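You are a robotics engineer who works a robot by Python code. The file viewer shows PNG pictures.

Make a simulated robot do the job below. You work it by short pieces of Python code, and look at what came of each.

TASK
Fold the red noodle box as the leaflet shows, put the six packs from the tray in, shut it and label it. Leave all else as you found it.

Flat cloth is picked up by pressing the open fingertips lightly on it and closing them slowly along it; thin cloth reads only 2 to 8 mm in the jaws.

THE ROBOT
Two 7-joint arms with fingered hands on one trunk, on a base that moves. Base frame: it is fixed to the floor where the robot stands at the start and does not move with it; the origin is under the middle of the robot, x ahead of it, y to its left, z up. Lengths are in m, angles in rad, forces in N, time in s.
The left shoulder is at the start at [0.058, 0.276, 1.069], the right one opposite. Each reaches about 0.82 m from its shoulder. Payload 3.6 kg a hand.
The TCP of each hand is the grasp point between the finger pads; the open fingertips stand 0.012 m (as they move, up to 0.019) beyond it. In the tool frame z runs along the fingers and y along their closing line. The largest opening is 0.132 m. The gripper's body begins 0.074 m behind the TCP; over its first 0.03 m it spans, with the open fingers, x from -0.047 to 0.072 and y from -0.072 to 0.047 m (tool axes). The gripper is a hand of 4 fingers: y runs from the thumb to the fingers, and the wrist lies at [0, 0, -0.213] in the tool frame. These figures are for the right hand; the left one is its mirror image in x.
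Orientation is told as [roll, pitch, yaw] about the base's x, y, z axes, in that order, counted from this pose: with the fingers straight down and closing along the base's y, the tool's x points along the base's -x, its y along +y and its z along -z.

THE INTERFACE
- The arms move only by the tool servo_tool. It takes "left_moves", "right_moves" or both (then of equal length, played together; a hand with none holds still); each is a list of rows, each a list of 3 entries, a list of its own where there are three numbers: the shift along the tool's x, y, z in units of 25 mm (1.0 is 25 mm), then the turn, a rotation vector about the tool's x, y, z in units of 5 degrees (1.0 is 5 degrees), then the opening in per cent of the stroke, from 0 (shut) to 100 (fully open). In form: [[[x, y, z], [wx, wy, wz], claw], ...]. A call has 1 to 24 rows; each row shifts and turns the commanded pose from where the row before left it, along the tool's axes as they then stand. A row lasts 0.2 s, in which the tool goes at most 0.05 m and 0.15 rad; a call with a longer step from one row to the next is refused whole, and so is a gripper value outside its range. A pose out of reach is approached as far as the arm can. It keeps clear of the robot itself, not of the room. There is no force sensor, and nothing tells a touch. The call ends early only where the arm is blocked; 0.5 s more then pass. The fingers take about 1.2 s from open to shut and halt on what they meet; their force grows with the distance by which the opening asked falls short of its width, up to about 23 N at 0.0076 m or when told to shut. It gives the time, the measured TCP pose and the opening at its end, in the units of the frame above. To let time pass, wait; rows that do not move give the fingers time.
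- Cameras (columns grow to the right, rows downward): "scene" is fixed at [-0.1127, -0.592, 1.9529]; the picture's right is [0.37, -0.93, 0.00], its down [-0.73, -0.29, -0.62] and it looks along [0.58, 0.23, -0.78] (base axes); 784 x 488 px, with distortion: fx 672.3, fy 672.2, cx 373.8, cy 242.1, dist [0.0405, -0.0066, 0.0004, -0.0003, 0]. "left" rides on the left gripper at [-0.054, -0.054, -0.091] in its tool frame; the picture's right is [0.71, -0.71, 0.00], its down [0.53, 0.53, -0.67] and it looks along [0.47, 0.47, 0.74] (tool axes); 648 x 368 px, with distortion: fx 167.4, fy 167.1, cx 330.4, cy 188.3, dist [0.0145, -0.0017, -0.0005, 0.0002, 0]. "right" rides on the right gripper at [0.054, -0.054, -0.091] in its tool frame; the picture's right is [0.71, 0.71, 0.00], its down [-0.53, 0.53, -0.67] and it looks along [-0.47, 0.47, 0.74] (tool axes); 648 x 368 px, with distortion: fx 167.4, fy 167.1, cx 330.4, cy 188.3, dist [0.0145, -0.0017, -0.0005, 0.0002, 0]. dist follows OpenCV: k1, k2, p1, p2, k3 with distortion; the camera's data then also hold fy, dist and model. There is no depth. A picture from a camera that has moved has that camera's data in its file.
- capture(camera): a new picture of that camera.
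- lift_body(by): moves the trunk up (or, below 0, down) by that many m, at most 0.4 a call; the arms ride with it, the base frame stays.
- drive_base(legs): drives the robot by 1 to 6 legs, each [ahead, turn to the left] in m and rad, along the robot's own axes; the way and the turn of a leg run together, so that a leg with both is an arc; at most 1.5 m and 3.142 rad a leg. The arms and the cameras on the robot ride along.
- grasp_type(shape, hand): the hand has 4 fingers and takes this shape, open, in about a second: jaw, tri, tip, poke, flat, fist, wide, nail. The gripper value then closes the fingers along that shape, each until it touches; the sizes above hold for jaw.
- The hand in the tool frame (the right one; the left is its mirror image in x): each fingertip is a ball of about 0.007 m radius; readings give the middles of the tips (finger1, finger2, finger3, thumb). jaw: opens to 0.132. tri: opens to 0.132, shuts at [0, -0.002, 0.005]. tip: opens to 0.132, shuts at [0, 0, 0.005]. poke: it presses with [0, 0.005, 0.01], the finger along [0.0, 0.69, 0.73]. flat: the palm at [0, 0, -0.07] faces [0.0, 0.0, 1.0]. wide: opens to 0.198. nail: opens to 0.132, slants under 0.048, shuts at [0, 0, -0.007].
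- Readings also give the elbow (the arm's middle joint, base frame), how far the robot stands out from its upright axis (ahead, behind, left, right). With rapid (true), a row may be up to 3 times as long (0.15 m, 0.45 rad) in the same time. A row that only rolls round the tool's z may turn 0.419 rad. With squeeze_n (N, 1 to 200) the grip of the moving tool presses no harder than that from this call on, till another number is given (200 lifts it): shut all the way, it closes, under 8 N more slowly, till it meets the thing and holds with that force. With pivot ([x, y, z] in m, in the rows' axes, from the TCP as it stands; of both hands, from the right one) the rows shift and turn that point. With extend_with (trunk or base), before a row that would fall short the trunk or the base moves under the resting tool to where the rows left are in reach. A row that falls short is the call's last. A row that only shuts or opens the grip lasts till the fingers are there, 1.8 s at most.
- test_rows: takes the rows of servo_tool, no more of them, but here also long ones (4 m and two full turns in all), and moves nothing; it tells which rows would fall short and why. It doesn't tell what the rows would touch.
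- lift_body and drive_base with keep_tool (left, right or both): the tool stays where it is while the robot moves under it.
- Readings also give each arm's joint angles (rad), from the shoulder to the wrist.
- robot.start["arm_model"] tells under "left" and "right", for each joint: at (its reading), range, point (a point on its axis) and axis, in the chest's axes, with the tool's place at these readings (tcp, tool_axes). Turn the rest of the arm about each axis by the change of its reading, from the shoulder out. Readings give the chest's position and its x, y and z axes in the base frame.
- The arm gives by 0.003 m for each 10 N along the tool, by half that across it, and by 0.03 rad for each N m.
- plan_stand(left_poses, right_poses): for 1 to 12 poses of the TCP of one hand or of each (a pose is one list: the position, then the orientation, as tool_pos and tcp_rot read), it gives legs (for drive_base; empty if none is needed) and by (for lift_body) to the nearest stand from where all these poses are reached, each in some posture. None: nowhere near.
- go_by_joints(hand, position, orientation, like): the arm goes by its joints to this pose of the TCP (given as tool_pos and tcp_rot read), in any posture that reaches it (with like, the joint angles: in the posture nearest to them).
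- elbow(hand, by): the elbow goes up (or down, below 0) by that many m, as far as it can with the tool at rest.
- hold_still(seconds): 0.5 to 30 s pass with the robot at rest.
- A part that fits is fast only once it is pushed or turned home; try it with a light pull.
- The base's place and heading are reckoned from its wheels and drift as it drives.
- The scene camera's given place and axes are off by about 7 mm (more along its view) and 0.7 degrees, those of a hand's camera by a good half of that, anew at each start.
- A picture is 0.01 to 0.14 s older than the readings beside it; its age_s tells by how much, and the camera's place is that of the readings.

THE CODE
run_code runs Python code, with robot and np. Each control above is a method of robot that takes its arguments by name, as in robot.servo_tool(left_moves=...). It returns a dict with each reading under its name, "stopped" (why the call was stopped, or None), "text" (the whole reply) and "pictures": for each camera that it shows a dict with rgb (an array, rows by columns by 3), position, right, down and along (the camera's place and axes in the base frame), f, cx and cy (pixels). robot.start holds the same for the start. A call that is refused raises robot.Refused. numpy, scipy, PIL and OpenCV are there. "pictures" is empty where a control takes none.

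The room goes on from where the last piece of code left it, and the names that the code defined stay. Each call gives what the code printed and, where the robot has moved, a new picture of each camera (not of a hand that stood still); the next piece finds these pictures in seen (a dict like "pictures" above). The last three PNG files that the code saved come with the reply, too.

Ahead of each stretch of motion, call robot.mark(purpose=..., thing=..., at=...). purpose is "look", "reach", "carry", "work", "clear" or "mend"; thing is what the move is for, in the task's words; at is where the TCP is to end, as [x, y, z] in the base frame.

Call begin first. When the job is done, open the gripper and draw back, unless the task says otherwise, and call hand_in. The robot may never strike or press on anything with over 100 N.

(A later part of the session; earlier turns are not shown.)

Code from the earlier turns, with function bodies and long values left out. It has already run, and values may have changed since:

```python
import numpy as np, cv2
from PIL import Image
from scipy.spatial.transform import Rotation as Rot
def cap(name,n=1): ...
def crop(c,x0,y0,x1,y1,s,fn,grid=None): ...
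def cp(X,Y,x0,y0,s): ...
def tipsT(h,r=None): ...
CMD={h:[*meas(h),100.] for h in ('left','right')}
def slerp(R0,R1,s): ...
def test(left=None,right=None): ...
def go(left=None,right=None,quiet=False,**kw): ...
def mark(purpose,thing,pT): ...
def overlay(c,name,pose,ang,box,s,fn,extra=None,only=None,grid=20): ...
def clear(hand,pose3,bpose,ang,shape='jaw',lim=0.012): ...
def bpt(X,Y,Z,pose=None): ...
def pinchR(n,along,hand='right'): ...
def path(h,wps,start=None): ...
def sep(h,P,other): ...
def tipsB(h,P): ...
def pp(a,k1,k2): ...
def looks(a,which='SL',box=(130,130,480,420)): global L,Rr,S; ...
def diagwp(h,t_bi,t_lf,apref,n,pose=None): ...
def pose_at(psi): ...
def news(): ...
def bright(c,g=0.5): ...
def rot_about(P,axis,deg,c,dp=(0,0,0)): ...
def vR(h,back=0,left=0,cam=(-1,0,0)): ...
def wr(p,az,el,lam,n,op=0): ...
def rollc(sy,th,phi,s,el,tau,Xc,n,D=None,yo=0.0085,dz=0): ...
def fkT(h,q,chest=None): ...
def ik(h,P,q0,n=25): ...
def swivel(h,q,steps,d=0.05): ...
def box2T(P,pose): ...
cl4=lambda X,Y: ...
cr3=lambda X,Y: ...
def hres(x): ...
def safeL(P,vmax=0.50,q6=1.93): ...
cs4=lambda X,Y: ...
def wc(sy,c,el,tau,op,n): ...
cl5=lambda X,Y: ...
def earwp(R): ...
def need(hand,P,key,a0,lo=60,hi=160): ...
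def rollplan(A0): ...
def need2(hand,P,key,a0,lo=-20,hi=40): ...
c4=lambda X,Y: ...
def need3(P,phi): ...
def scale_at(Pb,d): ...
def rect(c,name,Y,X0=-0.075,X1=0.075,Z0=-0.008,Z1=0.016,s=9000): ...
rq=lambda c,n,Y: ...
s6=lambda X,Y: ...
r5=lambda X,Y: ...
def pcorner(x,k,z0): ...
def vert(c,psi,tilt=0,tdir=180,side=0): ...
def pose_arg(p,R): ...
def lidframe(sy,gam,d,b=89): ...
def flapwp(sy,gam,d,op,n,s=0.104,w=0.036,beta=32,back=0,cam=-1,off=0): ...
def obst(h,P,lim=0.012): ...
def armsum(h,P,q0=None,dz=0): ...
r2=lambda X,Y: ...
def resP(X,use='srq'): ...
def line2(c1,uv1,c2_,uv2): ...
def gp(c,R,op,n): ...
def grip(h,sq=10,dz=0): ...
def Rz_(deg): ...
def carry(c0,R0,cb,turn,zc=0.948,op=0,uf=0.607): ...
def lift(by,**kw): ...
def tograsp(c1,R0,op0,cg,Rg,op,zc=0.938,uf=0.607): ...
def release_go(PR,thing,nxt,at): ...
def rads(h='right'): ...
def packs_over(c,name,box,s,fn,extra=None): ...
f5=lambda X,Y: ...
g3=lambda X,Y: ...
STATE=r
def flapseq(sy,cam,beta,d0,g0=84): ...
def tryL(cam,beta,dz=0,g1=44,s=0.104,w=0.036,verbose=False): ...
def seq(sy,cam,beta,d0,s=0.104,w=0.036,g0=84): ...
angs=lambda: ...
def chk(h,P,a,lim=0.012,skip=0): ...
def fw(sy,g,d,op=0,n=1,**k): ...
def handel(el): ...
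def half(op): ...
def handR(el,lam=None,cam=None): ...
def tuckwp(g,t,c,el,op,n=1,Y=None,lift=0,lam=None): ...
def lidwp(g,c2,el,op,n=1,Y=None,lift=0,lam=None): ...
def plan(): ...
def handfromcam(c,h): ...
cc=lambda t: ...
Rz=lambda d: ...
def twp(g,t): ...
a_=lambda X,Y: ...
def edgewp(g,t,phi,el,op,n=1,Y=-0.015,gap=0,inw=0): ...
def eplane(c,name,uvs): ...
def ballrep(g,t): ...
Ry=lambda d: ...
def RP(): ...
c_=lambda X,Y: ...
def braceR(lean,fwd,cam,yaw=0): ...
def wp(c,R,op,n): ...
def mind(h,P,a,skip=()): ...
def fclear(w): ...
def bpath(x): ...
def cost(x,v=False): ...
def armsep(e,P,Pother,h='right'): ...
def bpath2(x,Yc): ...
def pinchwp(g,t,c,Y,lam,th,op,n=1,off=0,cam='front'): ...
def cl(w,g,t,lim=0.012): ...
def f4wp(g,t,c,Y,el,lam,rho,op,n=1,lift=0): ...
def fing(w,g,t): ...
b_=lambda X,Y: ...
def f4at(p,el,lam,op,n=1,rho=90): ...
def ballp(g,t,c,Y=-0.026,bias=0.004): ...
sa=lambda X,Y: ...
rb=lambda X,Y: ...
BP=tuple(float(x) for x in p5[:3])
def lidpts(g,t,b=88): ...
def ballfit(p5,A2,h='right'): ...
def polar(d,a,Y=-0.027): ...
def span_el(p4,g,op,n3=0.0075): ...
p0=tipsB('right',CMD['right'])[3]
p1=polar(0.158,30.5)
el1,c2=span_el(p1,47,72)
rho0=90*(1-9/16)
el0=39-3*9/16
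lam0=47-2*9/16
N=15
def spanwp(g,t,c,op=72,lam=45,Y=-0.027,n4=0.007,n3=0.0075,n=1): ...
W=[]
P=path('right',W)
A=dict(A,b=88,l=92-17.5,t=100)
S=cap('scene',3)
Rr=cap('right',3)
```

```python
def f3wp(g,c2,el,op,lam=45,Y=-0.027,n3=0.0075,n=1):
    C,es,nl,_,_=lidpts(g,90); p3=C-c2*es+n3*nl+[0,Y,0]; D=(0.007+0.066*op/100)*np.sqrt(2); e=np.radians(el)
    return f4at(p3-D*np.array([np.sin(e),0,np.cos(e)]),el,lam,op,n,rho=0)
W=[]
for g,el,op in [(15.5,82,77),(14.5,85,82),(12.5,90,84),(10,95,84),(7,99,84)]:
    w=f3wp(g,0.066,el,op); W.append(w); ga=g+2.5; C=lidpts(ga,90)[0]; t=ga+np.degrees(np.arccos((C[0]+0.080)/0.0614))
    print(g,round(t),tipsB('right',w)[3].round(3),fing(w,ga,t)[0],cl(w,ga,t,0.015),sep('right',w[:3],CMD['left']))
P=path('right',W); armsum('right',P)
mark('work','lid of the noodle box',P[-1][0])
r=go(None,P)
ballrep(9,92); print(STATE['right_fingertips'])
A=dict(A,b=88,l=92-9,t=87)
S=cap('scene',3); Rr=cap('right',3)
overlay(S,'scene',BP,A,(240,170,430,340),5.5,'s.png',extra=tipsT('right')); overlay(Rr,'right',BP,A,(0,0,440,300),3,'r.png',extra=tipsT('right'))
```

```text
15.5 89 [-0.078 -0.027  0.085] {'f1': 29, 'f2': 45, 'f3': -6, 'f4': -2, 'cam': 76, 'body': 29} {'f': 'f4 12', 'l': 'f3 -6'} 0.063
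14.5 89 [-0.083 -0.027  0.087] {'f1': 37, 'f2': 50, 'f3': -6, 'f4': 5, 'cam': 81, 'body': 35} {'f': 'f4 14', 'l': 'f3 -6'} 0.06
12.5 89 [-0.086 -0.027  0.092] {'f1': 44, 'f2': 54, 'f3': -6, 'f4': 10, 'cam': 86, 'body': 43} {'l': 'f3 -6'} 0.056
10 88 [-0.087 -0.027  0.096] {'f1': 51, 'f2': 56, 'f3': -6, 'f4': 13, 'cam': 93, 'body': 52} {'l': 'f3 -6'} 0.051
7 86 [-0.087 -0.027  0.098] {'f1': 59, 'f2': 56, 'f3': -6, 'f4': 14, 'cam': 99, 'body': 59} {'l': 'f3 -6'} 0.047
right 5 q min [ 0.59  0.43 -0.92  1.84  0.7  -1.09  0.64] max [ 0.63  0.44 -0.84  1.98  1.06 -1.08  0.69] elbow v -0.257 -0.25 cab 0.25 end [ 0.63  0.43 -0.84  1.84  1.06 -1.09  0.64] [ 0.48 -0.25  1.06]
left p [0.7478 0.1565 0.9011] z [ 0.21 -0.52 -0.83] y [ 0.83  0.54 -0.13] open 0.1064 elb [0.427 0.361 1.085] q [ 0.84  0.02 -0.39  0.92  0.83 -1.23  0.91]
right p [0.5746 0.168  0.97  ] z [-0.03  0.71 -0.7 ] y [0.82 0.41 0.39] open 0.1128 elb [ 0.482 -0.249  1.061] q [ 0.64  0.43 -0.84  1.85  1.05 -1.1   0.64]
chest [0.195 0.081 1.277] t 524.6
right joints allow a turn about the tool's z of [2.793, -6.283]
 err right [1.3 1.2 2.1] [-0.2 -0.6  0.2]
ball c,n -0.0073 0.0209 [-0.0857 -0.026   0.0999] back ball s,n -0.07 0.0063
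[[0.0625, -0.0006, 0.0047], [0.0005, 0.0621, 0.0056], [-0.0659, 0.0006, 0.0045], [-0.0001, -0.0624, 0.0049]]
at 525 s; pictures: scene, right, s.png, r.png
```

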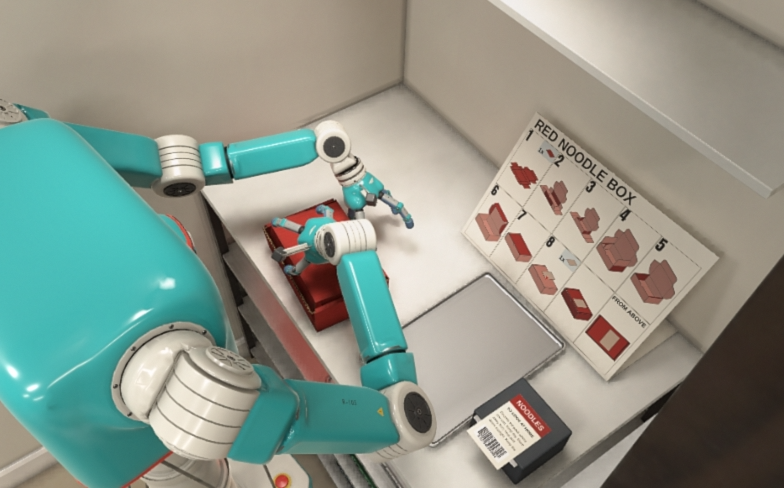

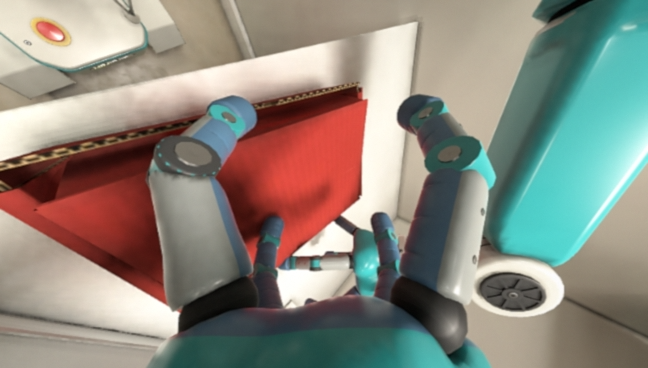

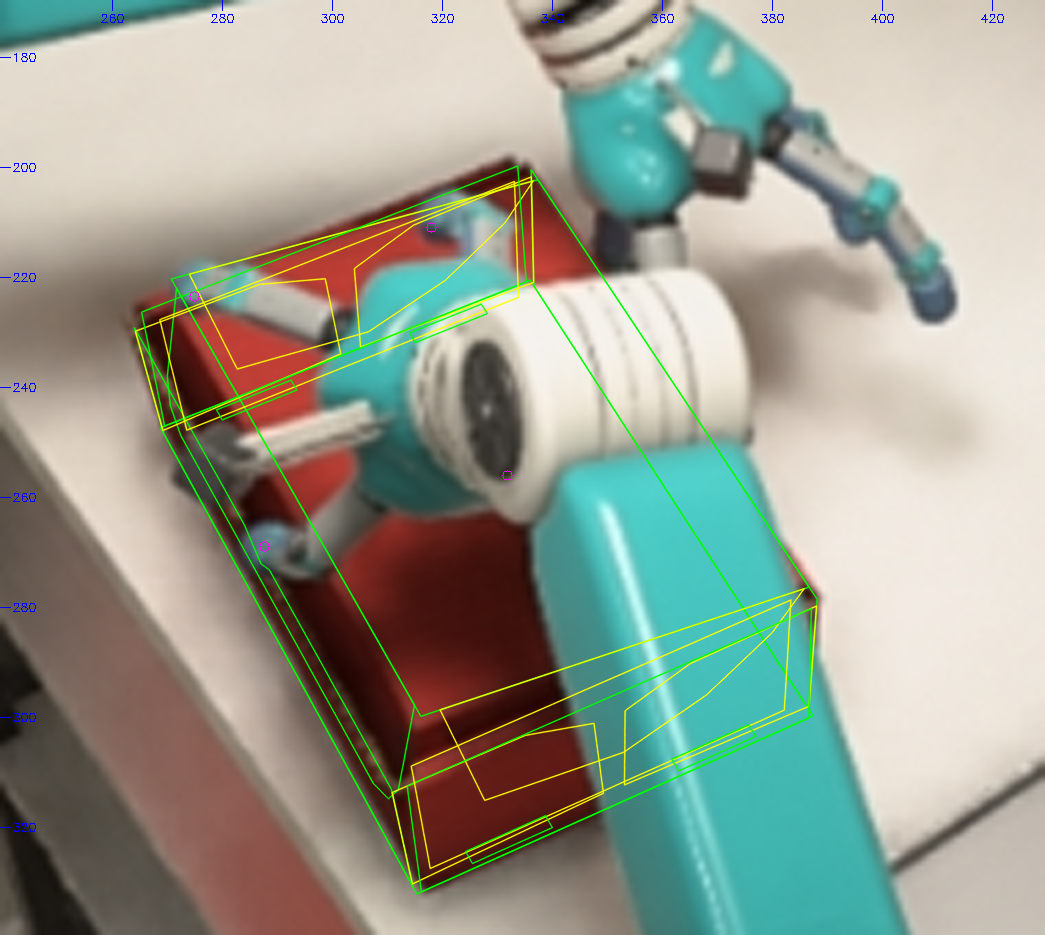

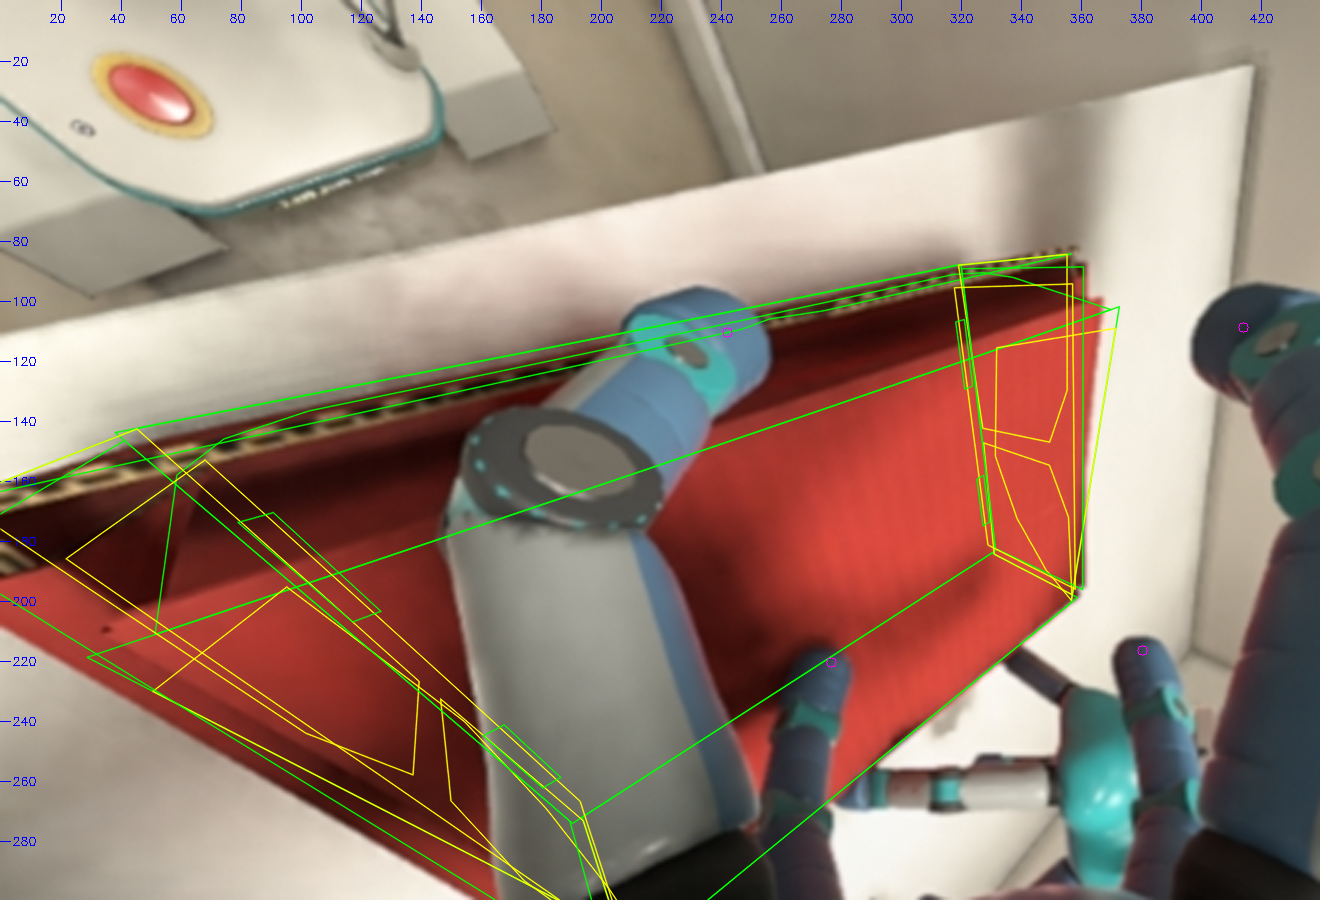

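```python
W=[]
for g,el,op in [(4,101,84),(1,102,84),(-1.5,103,84)]:
    w=f3wp(g,0.066,el,op); W.append(w)
    print(g,tipsB('right',w)[3].round(3),fing(w,g,84)[0],cl(w,g,84,0.015),sep('right',w[:3],CMD['left']))
P=path('right',W); armsum('right',P)
mark('work','lid of the noodle box',P[-1][0])
r=go(None,P)
ballrep(0,82); print(STATE['right_fingertips'])
A=dict(A,b=88,l=92,t=82)
S=cap('scene',3); Rr=cap('right',3)
overlay(S,'scene',BP,A,(240,170,430,340),5.5,'s.png',only=['l','f','b','oL','oR']); overlay(Rr,'right',BP,A,(0,0,440,300),3,'r.png',only=['l','f','b','oL','oR'])
crop(S,520,230,700,390,6,'a.png')
```

```text
4 [-0.088 -0.027  0.097] {'f1': 70, 'f2': 60, 'f3': -2, 'f4': 18, 'cam': 110, 'body': 68} {'l': 'f3 -2'} 0.046
1 [-0.088 -0.027  0.094] {'f1': 75, 'f2': 59, 'f3': -2, 'f4': 22, 'cam': 115, 'body': 69} {'l': 'f3 -2'} 0.045
-1.5 [-0.088 -0.027  0.092] {'f1': 79, 'f2': 58, 'f3': -2, 'f4': 25, 'cam': 119, 'body': 70} {'l': 'f3 -2'} 0.045
right 3 q min [ 0.62  0.42 -0.83  1.79  1.09 -1.1   0.6 ] max [ 0.63  0.43 -0.83  1.82  1.13 -1.09  0.63] elbow v -0.249 -0.248 cab 0.256 end [ 0.62  0.42 -0.83  1.79  1.13 -1.09  0.6 ] [ 0.48 -0.25  1.05]
left p [0.7473 0.1561 0.8982] z [ 0.21 -0.52 -0.83] y [ 0.84  0.53 -0.12] open 0.1064 elb [0.425 0.361 1.086] q [ 0.84  0.02 -0.39  0.92  0.83 -1.23  0.91]
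right p [0.5769 0.1672 0.9617] z [-0.07  0.72 -0.69] y [0.85 0.41 0.33] open 0.1113 elb [ 0.478 -0.249  1.057] q [ 0.63  0.42 -0.83  1.79  1.12 -1.09  0.62]
chest [0.195 0.081 1.277] t 525.8
right joints allow a turn about the tool's z of [2.793, -3.84]
 err right [2.3 0.4 3.3] [-0.2 -0.5 -0.1]
ball c,n -0.0254 0.0214 [-0.0853 -0.0263  0.0951] back ball s,n -0.0678 0.0113
[[0.0625, -0.0006, 0.0047], [0.0005, 0.0621, 0.0056], [-0.06, 0.0009, 0.0044], [-0.0001, -0.0624, 0.0049]]
at 526 s; pictures: scene, right, s.png, r.png, a.png
```

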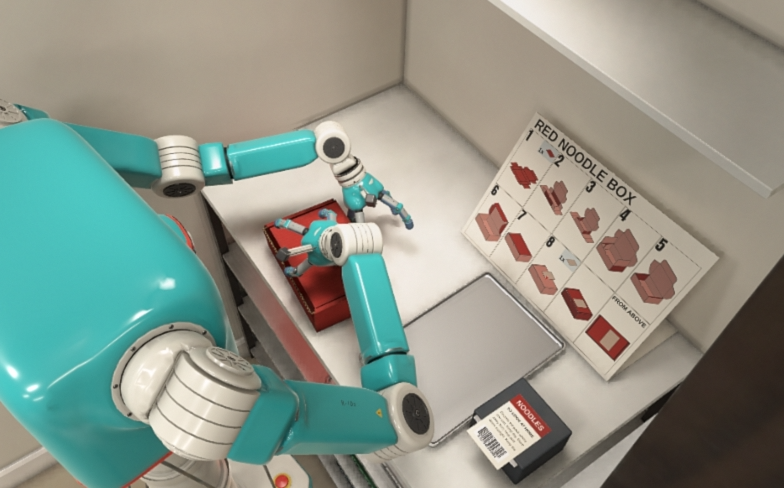

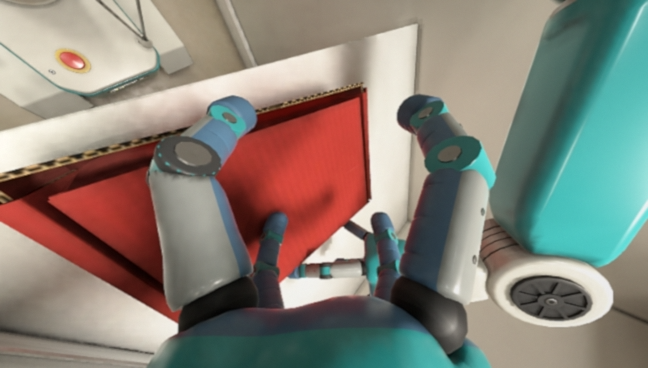

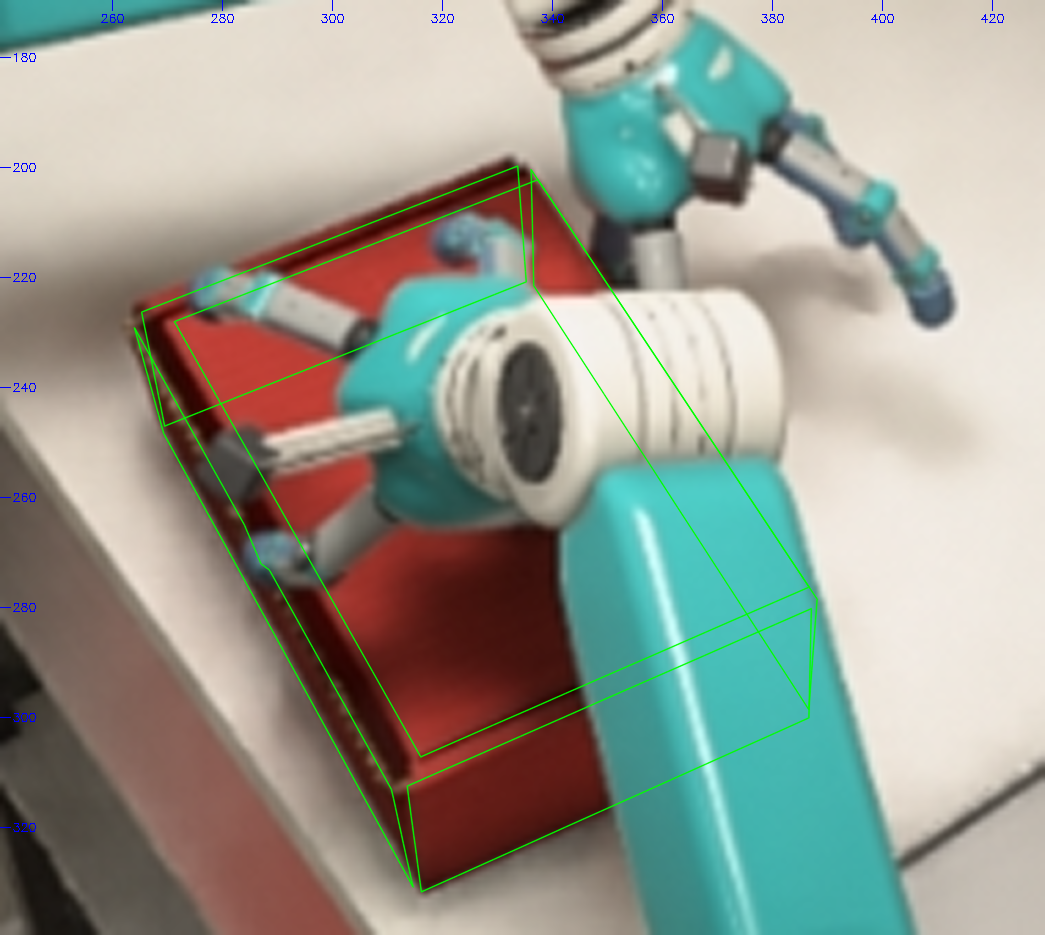

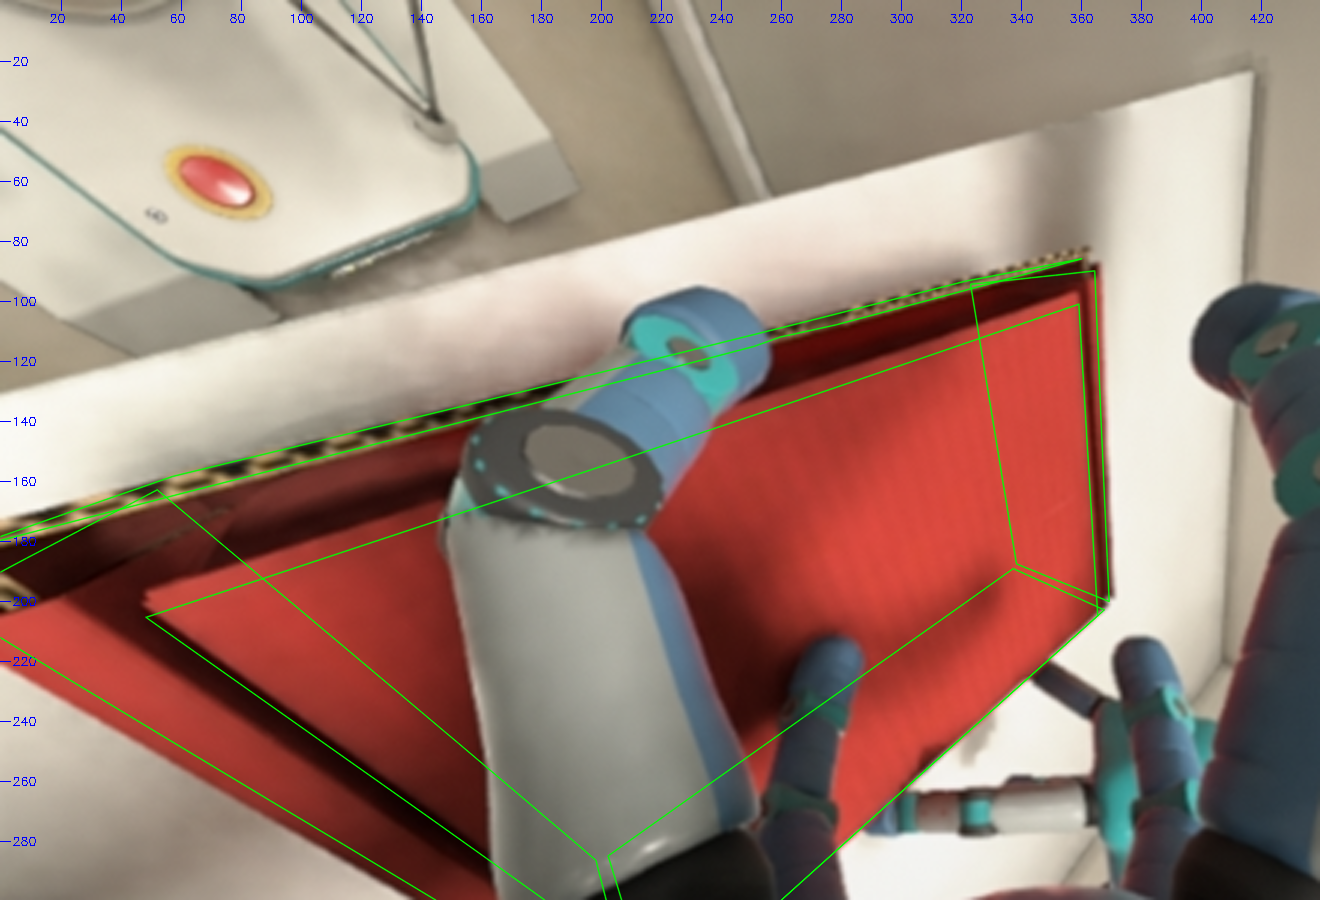

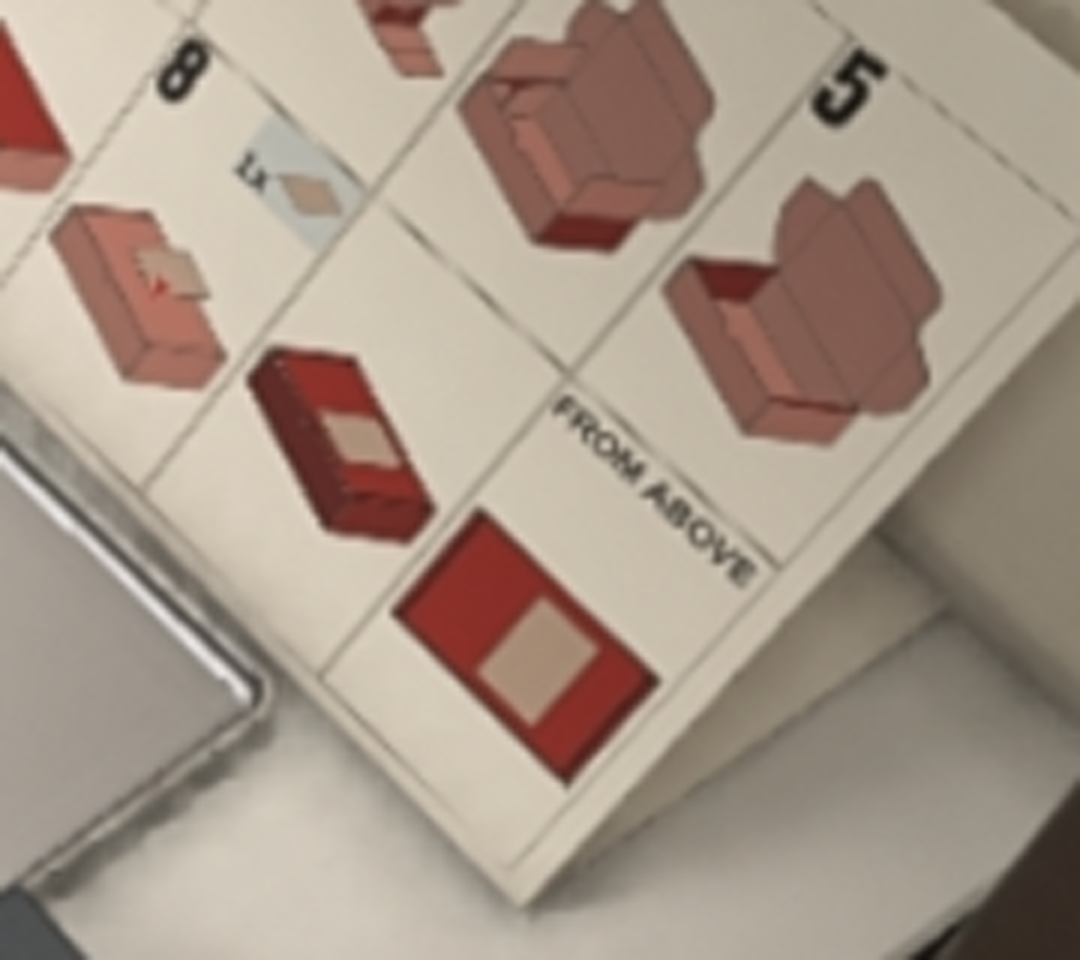

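```python
S=cap('scene',8)
im=S['rgb']; a6=lambda X,Y: cp(X,Y,520,230,6)
src=np.float32([a6(478,508),a6(660,682),a6(568,786),a6(392,611)])
dst=np.float32([[100,100],[100+232*4,100],[100+232*4,100+160*4],[100,100+160*4]])
Hm=cv2.getPerspectiveTransform(src,dst); o=cv2.warpPerspective(im,Hm,(1130,840),flags=cv2.INTER_CUBIC)
o=np.ascontiguousarray(o)
for x in range(100,1030,80): cv2.line(o,(x,60),(x,80),(0,0,255),1)
cv2.line(o,(564,40),(564,800),(0,255,0),1); cv2.line(o,(60,420),(1080,420),(0,255,0),1)
Image.fromarray(o).save('a.png')
gch=o[:,:,1].astype(float)
def edges(prof):
    d=np.gradient(cv2.GaussianBlur(prof[:,None],(1,0),sigmaX=0,sigmaY=4)[:,0]); 
    from scipy.signal import find_peaks
    return [(int(i),round(d[i],1)) for i in find_peaks(np.abs(d),height=0.8,distance=25)[0]]
print(edges(gch[300:400].mean(0))); print(edges(gch[:,580:720].mean(1)))
crop(S,440,360,600,488,7,'b.png',grid=10)
```

```text
[(6, np.float64(1.8)), (58, np.float64(0.9)), (96, np.float64(-3.8)), (497, np.float64(2.6)), (568, np.float64(-1.7)), (787, np.float64(-2.4)), (1029, np.float64(4.3)), (1068, np.float64(-0.9)), (1096, np.float64(0.8))]
[(93, np.float64(-3.4)), (185, np.float64(1.9)), (416, np.float64(1.7)), (663, np.float64(-2.0)), (754, np.float64(3.6))]
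at 526 s; pictures: a.png, b.png
```

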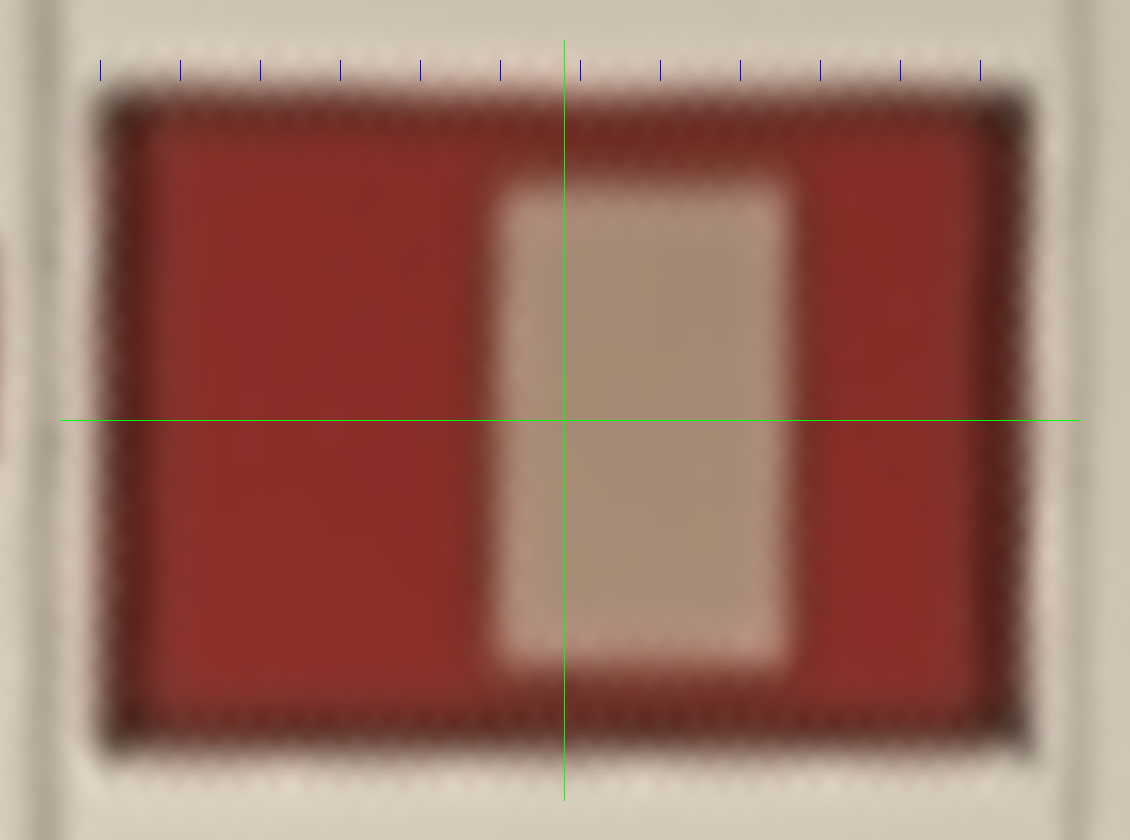

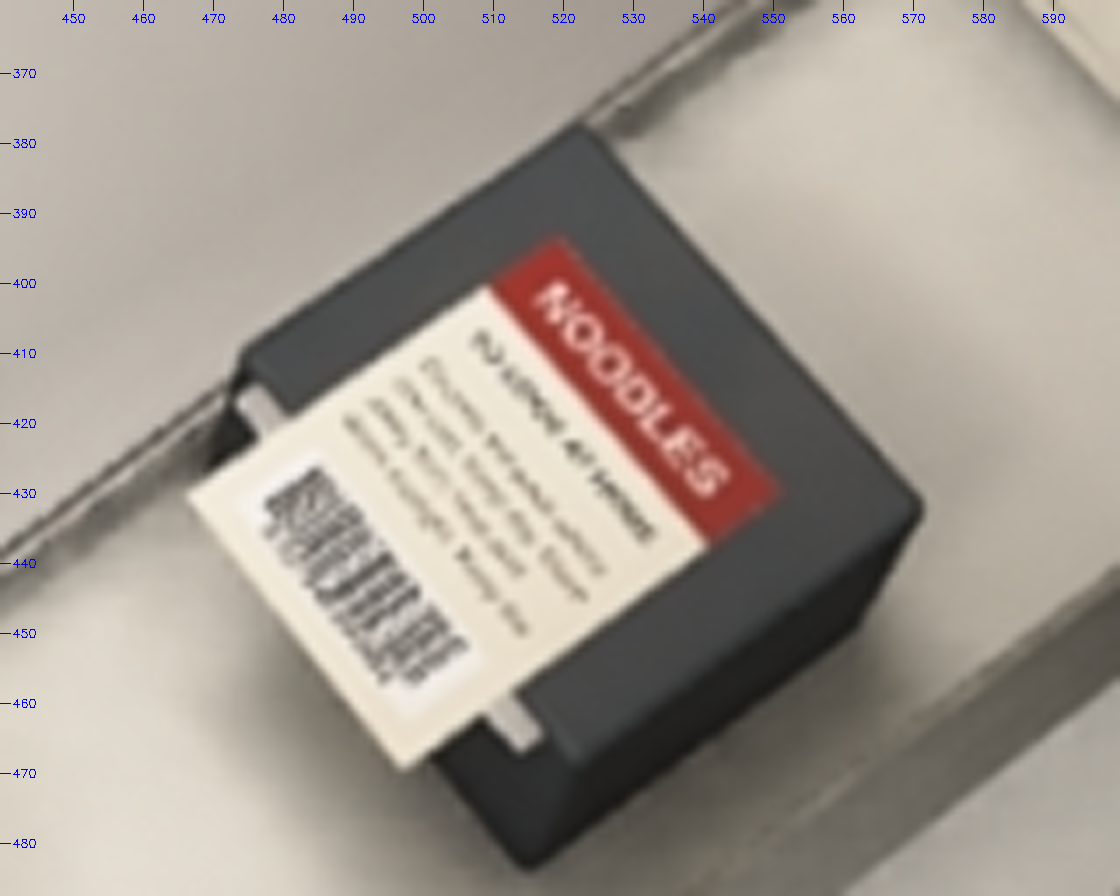

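```python
def labR(yaw,pitch,cam,boxyaw=0):
    """hand yawed left by yaw in the label's plane; label pitched nose-down by pitch; label's long axis at boxyaw"""
    y=np.radians(yaw); z=np.array([np.cos(y),np.sin(y),0]); rt=np.array([np.sin(y),-np.cos(y),0]); up=np.array([0,0,1.])
    R0=pinchR({'right':rt,'left':-rt,'up':up,'down':-up}[cam],z,'right')
    return Rz(boxyaw)@Rot.from_rotvec([0,np.radians(pitch),0]).as_matrix()@R0
c0=CMD['right']
for cam in ('right','left','up'):
  for yaw in (10,25):
    Rg=labR(yaw,3,cam); pg=np.array([0.618,-0.316,0.916])-Rg[:,2]*0.005
    Rp=labR(yaw,18,cam,BP[2]); pp=bpt(-0.045,-0.02,0.10)
    pre=pg-Rg[:,2]*0.06
    Rm=slerp(c0[1],Rg,0.55)
    P=path('right',[(c0[0]+[0,-0.02,0.04],slerp(c0[1],Rg,0.05),75,2),(np.array([0.57,-0.12,1.0]),Rm,50,8),(pre+[0,0,0.01],Rg,30,8),(pg,Rg,28,3)])
    print(cam,yaw,round(np.degrees(np.linalg.norm(Rot.from_matrix(Rg@c0[1].T).as_rotvec())))); q=armsum('right',P)
    P2=path('right',[(pg+[-0.02,0,0.05],labR(yaw,15,cam),0,3),(pp+[0,0,0.03],Rp,0,12),(pp,Rp,0,2)],start=P[-1]); armsum('right',P2,q); print('   wrist',(pg-Rg[:,2]*0.213).round(3),(pp-Rp[:,2]*0.213).round(3))
```

```text
right 10 159
right 24 q min [ 0.37  0.45 -1.84  1.85 -1.28 -1.68  0.08] max [ 0.81  1.36 -0.82  2.62  1.12 -1.16  0.67] elbow v -0.476 -0.253 cab 0.084 end [ 0.46  1.29 -1.79  1.88 -1.18 -1.49  0.21] [ 0.39 -0.46  1.18]
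right 17 q min [ 0.49  0.01 -1.82  1.64 -1.14 -2.01 -0.72] max [ 0.7   1.56 -1.5   2.38 -0.59 -1.31  0.17] elbow v -0.488 -0.12 cab 0.092 end [ 0.67  0.01 -1.53  1.64 -0.61 -1.93 -0.65] [ 0.44 -0.12  1.03]
   wrist [ 0.401 -0.33   0.927] [0.362 0.156 1.008]
right 25 164
right 24 q min [ 0.06  0.45 -1.44  1.76 -1.64 -1.46  0.08] max [ 0.75  1.51 -0.82  2.64  1.12 -1.14  0.66] elbow v -0.497 -0.254 cab 0.083 end [ 0.17  1.36 -1.4   1.76 -1.58 -1.17  0.42] [ 0.34 -0.48  1.19]
right 17 q min [ 0.17  0.16 -1.4   1.82 -1.52 -1.6  -0.89] max [ 0.47  1.65 -1.38  2.37 -0.79 -0.99  0.4 ] elbow v -0.5 -0.184 cab 0.129 end [ 0.45  0.17 -1.4   1.82 -0.81 -1.54 -0.81] [ 0.4  -0.19  1.  ]
   wrist [ 0.412 -0.386  0.927] [0.366 0.101 1.005]
left 10 94
right 21 q min [-0.74  0.4  -0.8   1.85  0.33 -1.13  0.68] max [0.62 0.88 0.06 2.44 1.1  0.27 0.95] elbow v -0.437 -0.259 cab 0.172 end [-0.55  0.4   0.06  1.85  0.33  0.2   0.88] [ 0.13 -0.33  1.02]
right 17 q min [-1.74 -1.07 -1.18  1.54 -0.69 -0.44  0.27] max [-0.59  0.44  0.17  2.34  0.39  0.41  0.93] elbow v -0.344 0.091 cab 0.412 end [-1.64 -1.07 -1.01  1.54 -0.69  0.41  0.37] [0.15 0.09 1.2 ]
   wrist [ 0.401 -0.33   0.927] [0.362 0.156 1.008]
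left 25 81
right 21 q min [-0.67  0.46 -0.8   1.73  0.83 -1.13  0.63] max [ 0.62  1.07 -0.21  2.37  1.11  0.65  0.78] elbow v -0.472 -0.259 cab 0.167 end [-0.48  0.94 -0.3   1.73  0.85  0.54  0.73] [ 0.19 -0.45  1.1 ]
right 17 q min [-1.02 -0.76 -0.77  1.76 -0.18 -0.49  0.13] max [-0.55  0.98  0.08  2.33  1.06  0.41  0.7 ] elbow v -0.46 0.03 cab 0.316 end [-0.91 -0.74 -0.65  1.76 -0.15 -0.02  0.15] [0.11 0.02 1.1 ]
   wrist [ 0.412 -0.386  0.927] [0.366 0.101 1.005]
up 10 138
right 22 q min [-0.69  0.15 -0.79  1.85  1.13 -1.09  0.16] max [ 0.6   0.75  0.26  2.2   2.37 -0.25  0.76] elbow v -0.408 -0.259 cab 0.193 end [-0.52  0.2   0.23  1.85  2.35 -0.25  0.31] [ 0.13 -0.28  1.  ]
right 17 q min [-0.68 -0.34 -0.94  1.61  1.67 -0.06  0.18] max [-0.21  0.74  0.13  2.35  2.51  1.1   0.56] elbow v -0.415 -0.077 cab 0.373 end [-0.21 -0.31 -0.92  1.61  1.67  1.08  0.44] [ 0.2  -0.08  0.99]
   wrist [ 0.401 -0.33   0.927] [0.362 0.156 1.008]
up 25 128
right 21 q min [-0.65  0.36 -0.79  1.73  1.14 -1.1   0.26] max [ 0.6   0.77  0.31  2.16  2.43 -0.51  0.74] elbow v -0.41 -0.26 cab 0.188 end [-0.5   0.39  0.23  1.73  2.39 -0.51  0.41] [ 0.14 -0.33  1.02]
right 17 q min [-0.69 -0.06 -1.01  1.8   2.   -0.37  0.26] max [-0.07  0.87  0.18  2.34  2.39  1.07  0.8 ] elbow v -0.439 -0.153 cab 0.307 end [-0.07 -0.05 -1.01  1.8   2.    1.02  0.4 ] [ 0.24 -0.16  0.97]
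   wrist [ 0.412 -0.386  0.927] [0.366 0.101 1.005]
at 526 s; pictures: none, as the robot has not moved
```

```python
def labR(yaw,pitch,cam='up',boxyaw=0):
    y=np.radians(yaw); z=np.array([np.cos(y),np.sin(y),0]); rt=np.array([np.sin(y),-np.cos(y),0]); up=np.array([0,0,1.])
    R0=Rz(-BP[2])@pinchR({'right':rt,'left':-rt,'up':up,'down':-up}[cam],z,'right')
    return Rz(boxyaw)@Rot.from_rotvec([0,np.radians(pitch),0]).as_matrix()@R0
for cam in ('up','left'):
  for yaw in (22,30):
    Rg=labR(yaw,3,cam); pg=np.array([0.618,-0.316,0.916])-Rg[:,2]*0.005
    Rp=labR(yaw,18,cam,BP[2]); pp=bpt(-0.045,-0.02,0.10)
    pre=pg-Rg[:,2]*0.06
    Rm=slerp(c0[1],Rg,0.55)
    P=path('right',[(c0[0]+[0,-0.02,0.04],slerp(c0[1],Rg,0.05),75,2),(np.array([0.57,-0.12,1.0]),Rm,50,8),(pre+[0,0,0.01],Rg,30,8),(pg,Rg,28,3)])
    print(cam,yaw,Rg[:,2].round(2)); q=armsum('right',P)
    P2=path('right',[(pg+[-0.02,0,0.05],labR(yaw,15,cam),0,3),(pp+[0,0,0.03],Rp,0,12),(pp,Rp,0,2),(pp-Rp[:,2]*0.04,Rp,0,1)],start=P[-1]); armsum('right',P2,q); print('   wrist',(pg-Rg[:,2]*0.213).round(3),(pp-Rp[:,2]*0.213).round(3))
    test(None,P+P2)
```

```text
up 22 [ 0.93  0.37 -0.05]
right 21 q min [-0.64  0.41 -0.79  1.7   1.14 -1.1   0.28] max [ 0.61  0.77  0.31  2.15  2.44 -0.57  0.73] elbow v -0.411 -0.26 cab 0.186 end [-0.48  0.42  0.23  1.7   2.4  -0.57  0.43] [ 0.15 -0.34  1.02]
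right 18 q min [-0.68 -0.   -1.09  1.82  2.01 -0.44  0.29] max [-0.04  0.9   0.19  2.33  2.38  1.05  0.83] elbow v -0.443 -0.169 cab 0.291 end [-0.13  0.04 -1.09  1.94  2.01  1.04  0.39] [ 0.23 -0.19  0.97]
   wrist [ 0.416 -0.398  0.927] [0.369 0.089 1.003]
right 39 every row is in reach
right 
up 30 [ 0.86  0.5  -0.05]
right 21 q min [-0.59  0.45 -0.79  1.61  1.14 -1.11  0.3 ] max [ 0.61  0.78  0.32  2.13  2.48 -0.72  0.72] elbow v -0.414 -0.26 cab 0.183 end [-0.45  0.5   0.23  1.61  2.43 -0.72  0.44] [ 0.17 -0.36  1.03]
right 18 q min [-0.64  0.14 -1.12  1.72  2.14 -0.62  0.36] max [0.06 0.95 0.2  2.31 2.41 1.01 0.89] elbow v -0.45 -0.208 cab 0.254 end [-0.04  0.19 -1.12  2.01  2.14  0.98  0.43] [ 0.26 -0.23  0.97]
   wrist [ 0.429 -0.425  0.926] [0.378 0.061 0.999]
right 39 every row is in reach
right 
left 22 [ 0.93  0.37 -0.05]
right 21 q min [-0.61  0.46 -0.8   1.7   0.91 -1.13  0.55] max [ 0.62  1.21 -0.25  2.36  1.11  0.77  0.76] elbow v -0.49 -0.259 cab 0.166 end [-0.42  1.06 -0.44  1.7   0.93  0.65  0.73] [ 0.22 -0.47  1.13]
right 18 q min [-1.   -0.72 -0.75  1.8  -0.01 -0.54  0.01] max [-0.5   1.19  0.14  2.32  1.32  0.54  0.7 ] elbow v -0.489 0.019 cab 0.284 end [-1.   -0.6  -0.75  1.9   0.04 -0.07  0.03] [ 0.07 -0.01  1.1 ]
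   wrist [ 0.416 -0.398  0.927] [0.369 0.089 1.003]
right 39 every row is in reach
right 
left 30 [ 0.86  0.5  -0.05]
right 21 q min [-0.32  0.46 -0.84  1.62  1.01 -1.13  0.29] max [ 0.62  1.51 -0.32  2.32  1.44  1.03  0.79] elbow v -0.505 -0.259 cab 0.164 end [-0.18  1.28 -0.84  1.62  1.04  0.89  0.79] [ 0.28 -0.49  1.17]
right 18 q min [-0.32  0.22 -1.24  1.74  1.11  0.56 -1.08] max [ 0.21  1.57 -0.69  2.32  2.34  1.15  0.78] elbow v -0.507 -0.221 cab 0.202 end [ 0.12  0.26 -1.24  2.02  2.18  1.15 -1.02] [ 0.31 -0.24  0.97]
   wrist [ 0.429 -0.425  0.926] [0.378 0.061 0.999]
right 39 every row is in reach
right
at 526 s; pictures: scene
```

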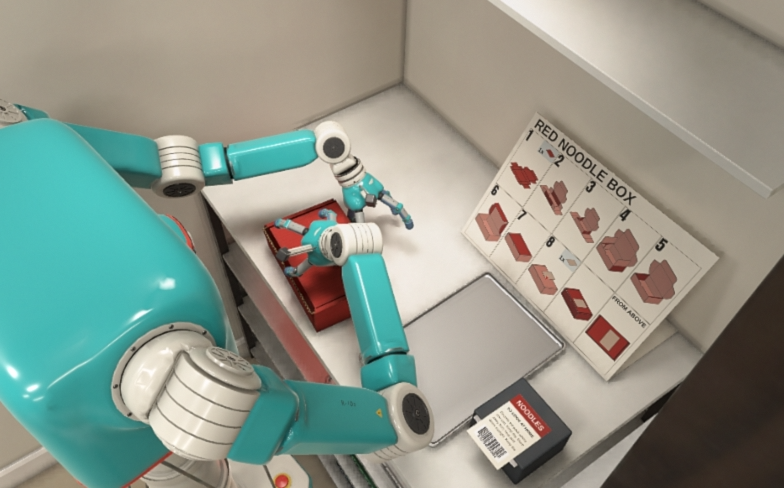

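```python
YW=25
Rg=labR(YW,3); pg=np.array([0.618,-0.316,0.916])-Rg[:,2]*0.005
c0=CMD['right']
P=path('right',[(c0[0]+[0,-0.003,0.014],c0[1],84,1),(c0[0]+[0,-0.025,0.04],slerp(c0[1],Rg,0.06),80,1)])
for p in P: print(clear('right',p,BP,A,lim=0.012),sep('right',p,CMD['left']))
mark('clear','lid of the noodle box',P[-1][0])
r=go(None,P)
S=cap('scene',3); Rr=cap('right',3)
overlay(S,'scene',BP,A,(240,170,430,340),5.5,'s.png',only=['l','f','b','oL','oR']); overlay(Rr,'right',BP,A,(0,0,440,300),3,'r.png',only=['l','f','b','oL','oR'])
```

```text
{'l': 'f3 11'} 0.045
{} 0.051
left p [0.7476 0.1565 0.8983] z [ 0.21 -0.52 -0.83] y [ 0.84  0.53 -0.12] open 0.1065 elb [0.425 0.361 1.086] q [ 0.84  0.02 -0.39  0.92  0.83 -1.23  0.91]
right p [0.5751 0.1434 0.9978] z [-0.05  0.78 -0.63] y [0.9  0.3  0.31] open 0.1024 elb [ 0.469 -0.275  1.055] q [ 0.57  0.49 -0.74  1.94  1.16 -1.1   0.72]
chest [0.195 0.081 1.277] t 526.7
right joints allow a turn about the tool's z of [2.618, -6.283]
 err right [ 0.5  1.7 -0.6] [0.1 0.1 0.1]
at 527 s; pictures: scene, right, s.png, r.png
```

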